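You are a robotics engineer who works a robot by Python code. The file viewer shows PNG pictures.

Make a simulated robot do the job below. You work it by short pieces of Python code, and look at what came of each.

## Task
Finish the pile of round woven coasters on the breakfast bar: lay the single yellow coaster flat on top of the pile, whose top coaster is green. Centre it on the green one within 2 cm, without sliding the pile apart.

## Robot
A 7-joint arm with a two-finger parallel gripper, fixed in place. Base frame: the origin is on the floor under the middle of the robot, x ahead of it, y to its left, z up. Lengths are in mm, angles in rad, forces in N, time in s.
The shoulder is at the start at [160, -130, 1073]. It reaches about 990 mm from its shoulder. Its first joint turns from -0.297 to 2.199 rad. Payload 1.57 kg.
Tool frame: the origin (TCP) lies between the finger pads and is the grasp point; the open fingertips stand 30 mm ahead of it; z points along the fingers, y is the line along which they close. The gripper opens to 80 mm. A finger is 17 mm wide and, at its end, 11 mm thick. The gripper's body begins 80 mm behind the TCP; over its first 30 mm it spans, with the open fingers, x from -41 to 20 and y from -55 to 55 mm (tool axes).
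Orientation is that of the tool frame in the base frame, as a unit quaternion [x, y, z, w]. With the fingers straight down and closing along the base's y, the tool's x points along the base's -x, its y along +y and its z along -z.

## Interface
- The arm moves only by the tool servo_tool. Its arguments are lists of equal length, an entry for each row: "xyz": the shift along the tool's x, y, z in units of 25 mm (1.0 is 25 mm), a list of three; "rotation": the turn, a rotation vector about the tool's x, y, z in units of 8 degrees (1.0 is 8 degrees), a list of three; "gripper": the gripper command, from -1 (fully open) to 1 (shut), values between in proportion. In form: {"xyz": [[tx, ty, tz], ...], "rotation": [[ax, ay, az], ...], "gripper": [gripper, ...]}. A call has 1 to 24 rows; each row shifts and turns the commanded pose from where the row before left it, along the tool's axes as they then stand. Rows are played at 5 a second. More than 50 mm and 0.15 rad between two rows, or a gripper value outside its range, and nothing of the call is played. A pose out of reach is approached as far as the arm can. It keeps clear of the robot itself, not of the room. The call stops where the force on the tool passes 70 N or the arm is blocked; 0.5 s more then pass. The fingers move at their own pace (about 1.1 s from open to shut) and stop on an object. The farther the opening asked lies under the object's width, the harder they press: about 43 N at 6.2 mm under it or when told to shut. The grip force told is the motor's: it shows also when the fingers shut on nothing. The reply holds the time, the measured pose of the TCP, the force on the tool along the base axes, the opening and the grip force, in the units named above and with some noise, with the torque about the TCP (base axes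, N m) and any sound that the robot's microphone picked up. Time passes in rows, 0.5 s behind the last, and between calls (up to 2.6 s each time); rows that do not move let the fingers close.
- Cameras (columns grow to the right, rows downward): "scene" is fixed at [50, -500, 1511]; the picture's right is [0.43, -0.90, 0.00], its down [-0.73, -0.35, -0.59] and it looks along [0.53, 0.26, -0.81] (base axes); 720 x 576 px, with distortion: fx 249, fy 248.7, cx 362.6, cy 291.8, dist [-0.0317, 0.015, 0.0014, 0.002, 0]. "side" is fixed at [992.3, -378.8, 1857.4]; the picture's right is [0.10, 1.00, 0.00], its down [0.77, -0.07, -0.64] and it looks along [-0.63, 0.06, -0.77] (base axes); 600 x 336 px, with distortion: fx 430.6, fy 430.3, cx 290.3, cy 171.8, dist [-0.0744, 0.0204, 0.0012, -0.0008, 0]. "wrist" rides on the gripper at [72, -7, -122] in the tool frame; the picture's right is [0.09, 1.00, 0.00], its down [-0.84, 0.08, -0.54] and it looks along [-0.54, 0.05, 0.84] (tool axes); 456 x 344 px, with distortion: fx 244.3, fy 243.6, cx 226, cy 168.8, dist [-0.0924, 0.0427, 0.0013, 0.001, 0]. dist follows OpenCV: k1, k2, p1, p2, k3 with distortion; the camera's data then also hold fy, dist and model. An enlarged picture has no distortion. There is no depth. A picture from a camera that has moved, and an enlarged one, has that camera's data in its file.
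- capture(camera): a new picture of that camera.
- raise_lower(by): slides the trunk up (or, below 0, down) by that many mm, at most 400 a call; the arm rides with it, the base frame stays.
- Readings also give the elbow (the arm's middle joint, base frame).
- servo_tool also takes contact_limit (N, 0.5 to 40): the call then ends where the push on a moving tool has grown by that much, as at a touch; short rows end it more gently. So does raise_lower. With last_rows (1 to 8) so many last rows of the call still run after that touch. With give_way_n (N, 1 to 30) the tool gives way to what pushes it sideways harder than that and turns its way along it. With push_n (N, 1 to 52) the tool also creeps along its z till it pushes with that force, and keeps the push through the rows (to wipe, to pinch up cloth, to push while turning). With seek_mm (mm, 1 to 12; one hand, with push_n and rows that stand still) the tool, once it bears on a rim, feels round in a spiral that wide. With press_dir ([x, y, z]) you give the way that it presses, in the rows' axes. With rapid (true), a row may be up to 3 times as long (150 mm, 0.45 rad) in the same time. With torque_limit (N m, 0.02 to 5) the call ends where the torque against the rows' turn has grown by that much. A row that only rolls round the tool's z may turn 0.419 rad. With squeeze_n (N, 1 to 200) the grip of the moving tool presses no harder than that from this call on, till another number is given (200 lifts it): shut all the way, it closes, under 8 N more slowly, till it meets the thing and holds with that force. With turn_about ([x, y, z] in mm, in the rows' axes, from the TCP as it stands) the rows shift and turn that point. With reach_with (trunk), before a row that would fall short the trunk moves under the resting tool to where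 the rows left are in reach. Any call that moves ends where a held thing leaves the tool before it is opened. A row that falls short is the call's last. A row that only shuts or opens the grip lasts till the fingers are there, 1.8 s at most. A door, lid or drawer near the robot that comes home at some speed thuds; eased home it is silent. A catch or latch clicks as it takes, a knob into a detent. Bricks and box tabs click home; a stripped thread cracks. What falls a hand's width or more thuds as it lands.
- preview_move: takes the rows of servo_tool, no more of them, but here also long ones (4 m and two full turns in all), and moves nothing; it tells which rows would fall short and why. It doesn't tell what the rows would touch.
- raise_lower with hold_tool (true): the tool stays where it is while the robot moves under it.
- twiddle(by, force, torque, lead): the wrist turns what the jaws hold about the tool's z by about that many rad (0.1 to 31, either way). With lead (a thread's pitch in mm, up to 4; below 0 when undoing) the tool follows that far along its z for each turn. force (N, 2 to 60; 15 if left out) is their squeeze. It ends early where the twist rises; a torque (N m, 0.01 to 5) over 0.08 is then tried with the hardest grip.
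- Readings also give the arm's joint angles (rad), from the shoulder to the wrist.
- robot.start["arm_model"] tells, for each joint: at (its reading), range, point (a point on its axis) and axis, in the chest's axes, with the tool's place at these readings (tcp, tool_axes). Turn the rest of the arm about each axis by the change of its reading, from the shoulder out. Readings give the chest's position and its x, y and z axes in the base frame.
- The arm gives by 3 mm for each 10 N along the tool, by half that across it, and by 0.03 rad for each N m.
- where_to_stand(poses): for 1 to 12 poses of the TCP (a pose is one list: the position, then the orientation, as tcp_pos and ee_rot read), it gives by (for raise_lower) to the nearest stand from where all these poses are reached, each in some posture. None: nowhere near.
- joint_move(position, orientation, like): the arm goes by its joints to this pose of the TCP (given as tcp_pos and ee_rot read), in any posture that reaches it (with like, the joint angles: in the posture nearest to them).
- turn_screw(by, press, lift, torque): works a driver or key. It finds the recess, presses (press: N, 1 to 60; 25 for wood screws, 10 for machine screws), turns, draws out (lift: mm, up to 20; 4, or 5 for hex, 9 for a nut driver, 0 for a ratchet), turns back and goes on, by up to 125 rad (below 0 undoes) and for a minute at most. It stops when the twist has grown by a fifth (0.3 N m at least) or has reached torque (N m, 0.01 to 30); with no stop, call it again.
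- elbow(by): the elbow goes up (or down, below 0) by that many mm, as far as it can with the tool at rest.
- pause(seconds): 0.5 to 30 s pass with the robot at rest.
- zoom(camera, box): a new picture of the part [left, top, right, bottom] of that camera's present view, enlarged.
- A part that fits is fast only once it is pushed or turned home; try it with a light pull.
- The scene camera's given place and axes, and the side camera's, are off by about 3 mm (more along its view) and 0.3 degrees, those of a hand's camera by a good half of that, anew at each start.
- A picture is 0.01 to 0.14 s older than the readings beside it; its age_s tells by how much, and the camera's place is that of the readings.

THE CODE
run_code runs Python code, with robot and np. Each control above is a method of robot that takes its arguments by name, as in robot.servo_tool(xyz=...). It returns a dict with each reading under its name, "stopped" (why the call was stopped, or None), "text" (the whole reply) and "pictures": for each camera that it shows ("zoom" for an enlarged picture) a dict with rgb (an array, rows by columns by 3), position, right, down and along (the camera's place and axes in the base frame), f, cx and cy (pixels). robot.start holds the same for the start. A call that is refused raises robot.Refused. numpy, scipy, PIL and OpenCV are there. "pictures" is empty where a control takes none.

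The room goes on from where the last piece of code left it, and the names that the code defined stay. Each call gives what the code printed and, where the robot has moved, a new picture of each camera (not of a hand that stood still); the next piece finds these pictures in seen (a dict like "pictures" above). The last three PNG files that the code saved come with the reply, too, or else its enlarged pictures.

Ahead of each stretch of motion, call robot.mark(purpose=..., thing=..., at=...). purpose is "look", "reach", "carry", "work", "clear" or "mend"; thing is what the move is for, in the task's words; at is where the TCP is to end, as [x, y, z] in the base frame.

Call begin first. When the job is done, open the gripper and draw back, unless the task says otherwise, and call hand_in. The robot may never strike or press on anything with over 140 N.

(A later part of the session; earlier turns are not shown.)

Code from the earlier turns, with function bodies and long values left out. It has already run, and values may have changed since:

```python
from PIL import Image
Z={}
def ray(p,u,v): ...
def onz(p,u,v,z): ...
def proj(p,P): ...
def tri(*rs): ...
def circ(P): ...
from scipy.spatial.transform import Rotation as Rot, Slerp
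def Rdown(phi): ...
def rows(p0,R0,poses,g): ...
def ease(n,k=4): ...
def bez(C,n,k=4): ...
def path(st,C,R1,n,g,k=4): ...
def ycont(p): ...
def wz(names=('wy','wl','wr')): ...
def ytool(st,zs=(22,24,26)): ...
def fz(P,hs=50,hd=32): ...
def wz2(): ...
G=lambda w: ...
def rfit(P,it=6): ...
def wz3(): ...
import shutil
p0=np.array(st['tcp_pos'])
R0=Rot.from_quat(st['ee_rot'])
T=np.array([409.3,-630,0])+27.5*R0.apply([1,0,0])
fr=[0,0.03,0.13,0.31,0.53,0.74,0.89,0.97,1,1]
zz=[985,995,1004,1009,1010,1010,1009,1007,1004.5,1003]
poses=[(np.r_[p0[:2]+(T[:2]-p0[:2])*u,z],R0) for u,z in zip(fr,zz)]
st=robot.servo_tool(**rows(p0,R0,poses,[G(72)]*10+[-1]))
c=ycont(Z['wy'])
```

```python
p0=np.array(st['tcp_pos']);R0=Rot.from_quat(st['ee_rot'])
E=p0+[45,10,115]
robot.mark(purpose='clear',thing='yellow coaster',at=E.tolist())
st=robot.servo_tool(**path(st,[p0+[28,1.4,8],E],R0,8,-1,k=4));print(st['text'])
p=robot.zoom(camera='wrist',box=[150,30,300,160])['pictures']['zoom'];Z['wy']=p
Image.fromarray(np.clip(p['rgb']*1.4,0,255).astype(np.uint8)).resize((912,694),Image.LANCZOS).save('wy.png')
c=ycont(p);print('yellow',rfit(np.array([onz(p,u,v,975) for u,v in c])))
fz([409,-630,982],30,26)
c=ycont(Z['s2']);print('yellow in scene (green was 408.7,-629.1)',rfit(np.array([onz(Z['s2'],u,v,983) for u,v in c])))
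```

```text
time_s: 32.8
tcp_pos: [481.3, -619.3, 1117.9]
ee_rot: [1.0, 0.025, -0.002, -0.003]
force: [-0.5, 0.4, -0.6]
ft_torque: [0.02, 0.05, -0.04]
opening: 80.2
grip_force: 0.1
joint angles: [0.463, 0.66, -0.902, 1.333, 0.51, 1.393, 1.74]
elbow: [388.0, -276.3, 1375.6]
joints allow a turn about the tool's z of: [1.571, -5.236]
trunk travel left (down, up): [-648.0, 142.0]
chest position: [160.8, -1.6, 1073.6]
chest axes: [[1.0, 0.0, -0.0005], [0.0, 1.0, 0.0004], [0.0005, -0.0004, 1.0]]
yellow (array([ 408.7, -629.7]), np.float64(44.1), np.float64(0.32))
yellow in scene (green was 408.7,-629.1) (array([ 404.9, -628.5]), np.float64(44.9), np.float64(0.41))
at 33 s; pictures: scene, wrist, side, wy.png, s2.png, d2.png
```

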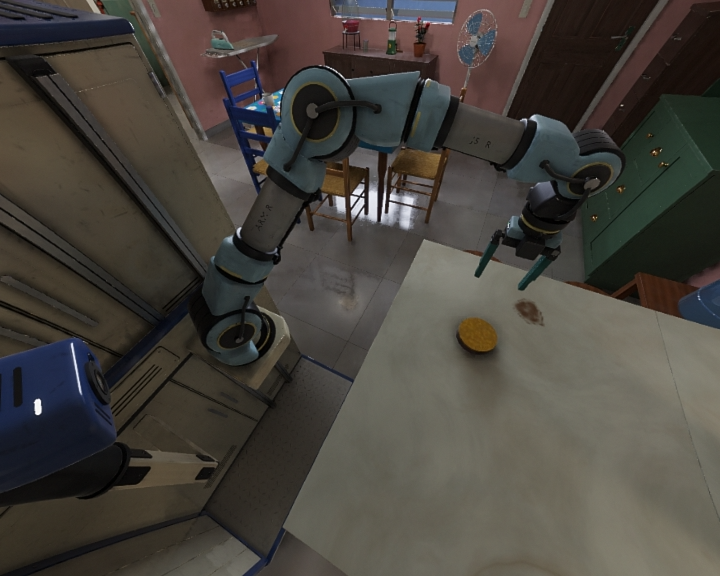

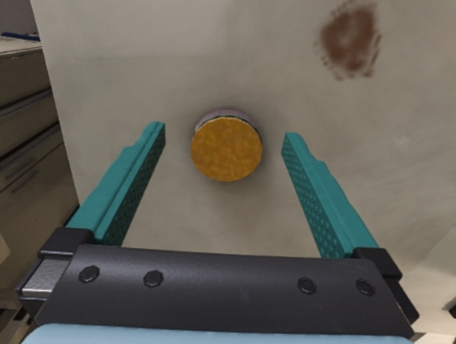

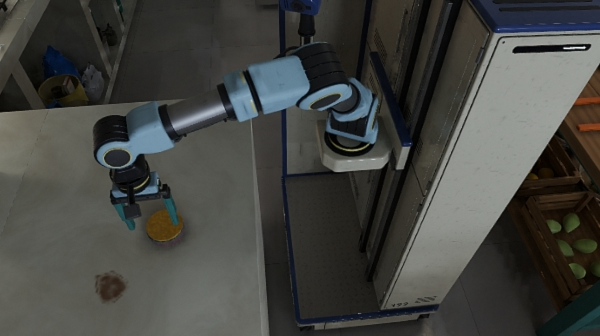

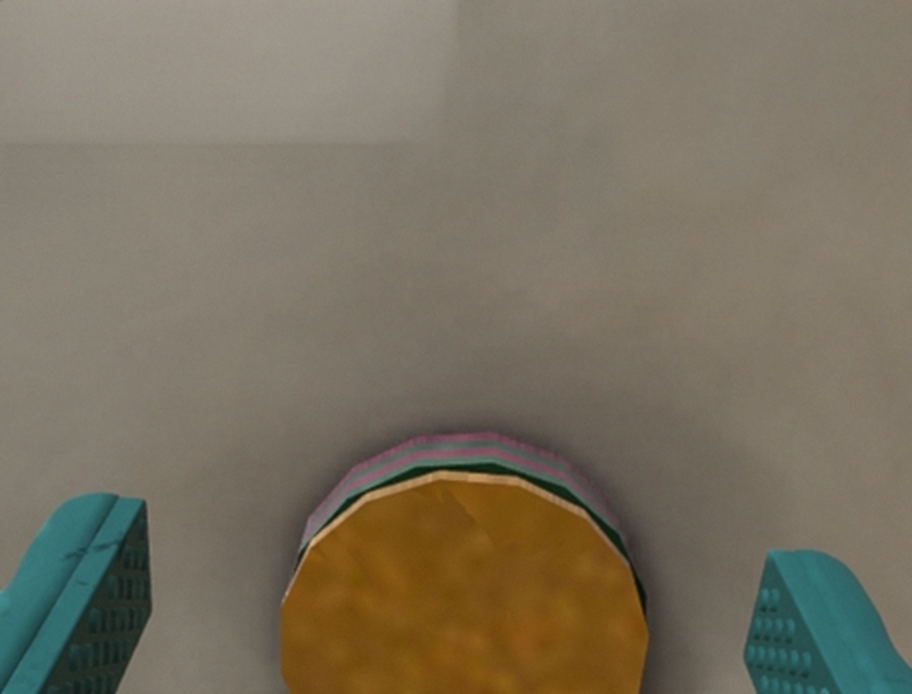

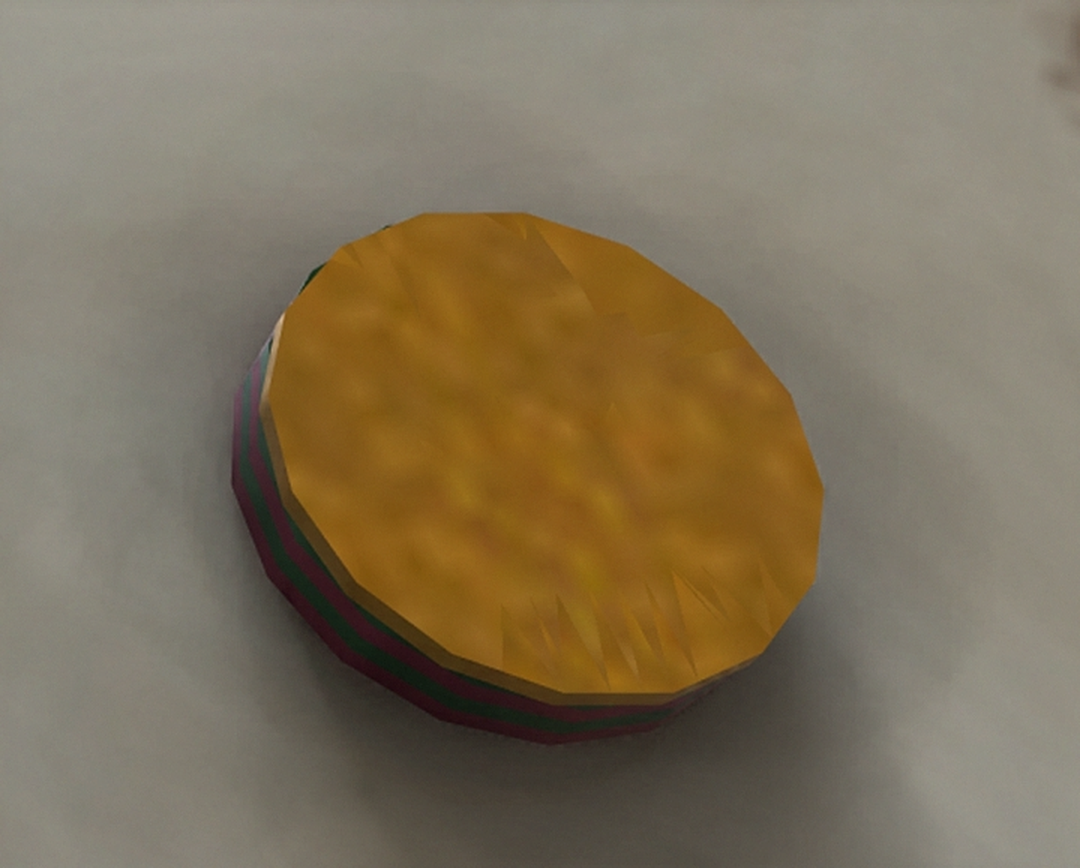

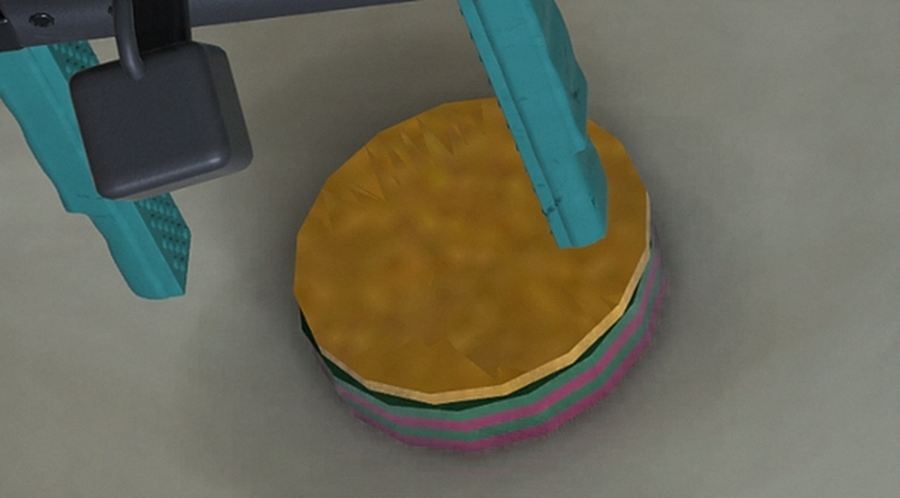

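Request:
hand_in()

```text
Handed in.
```

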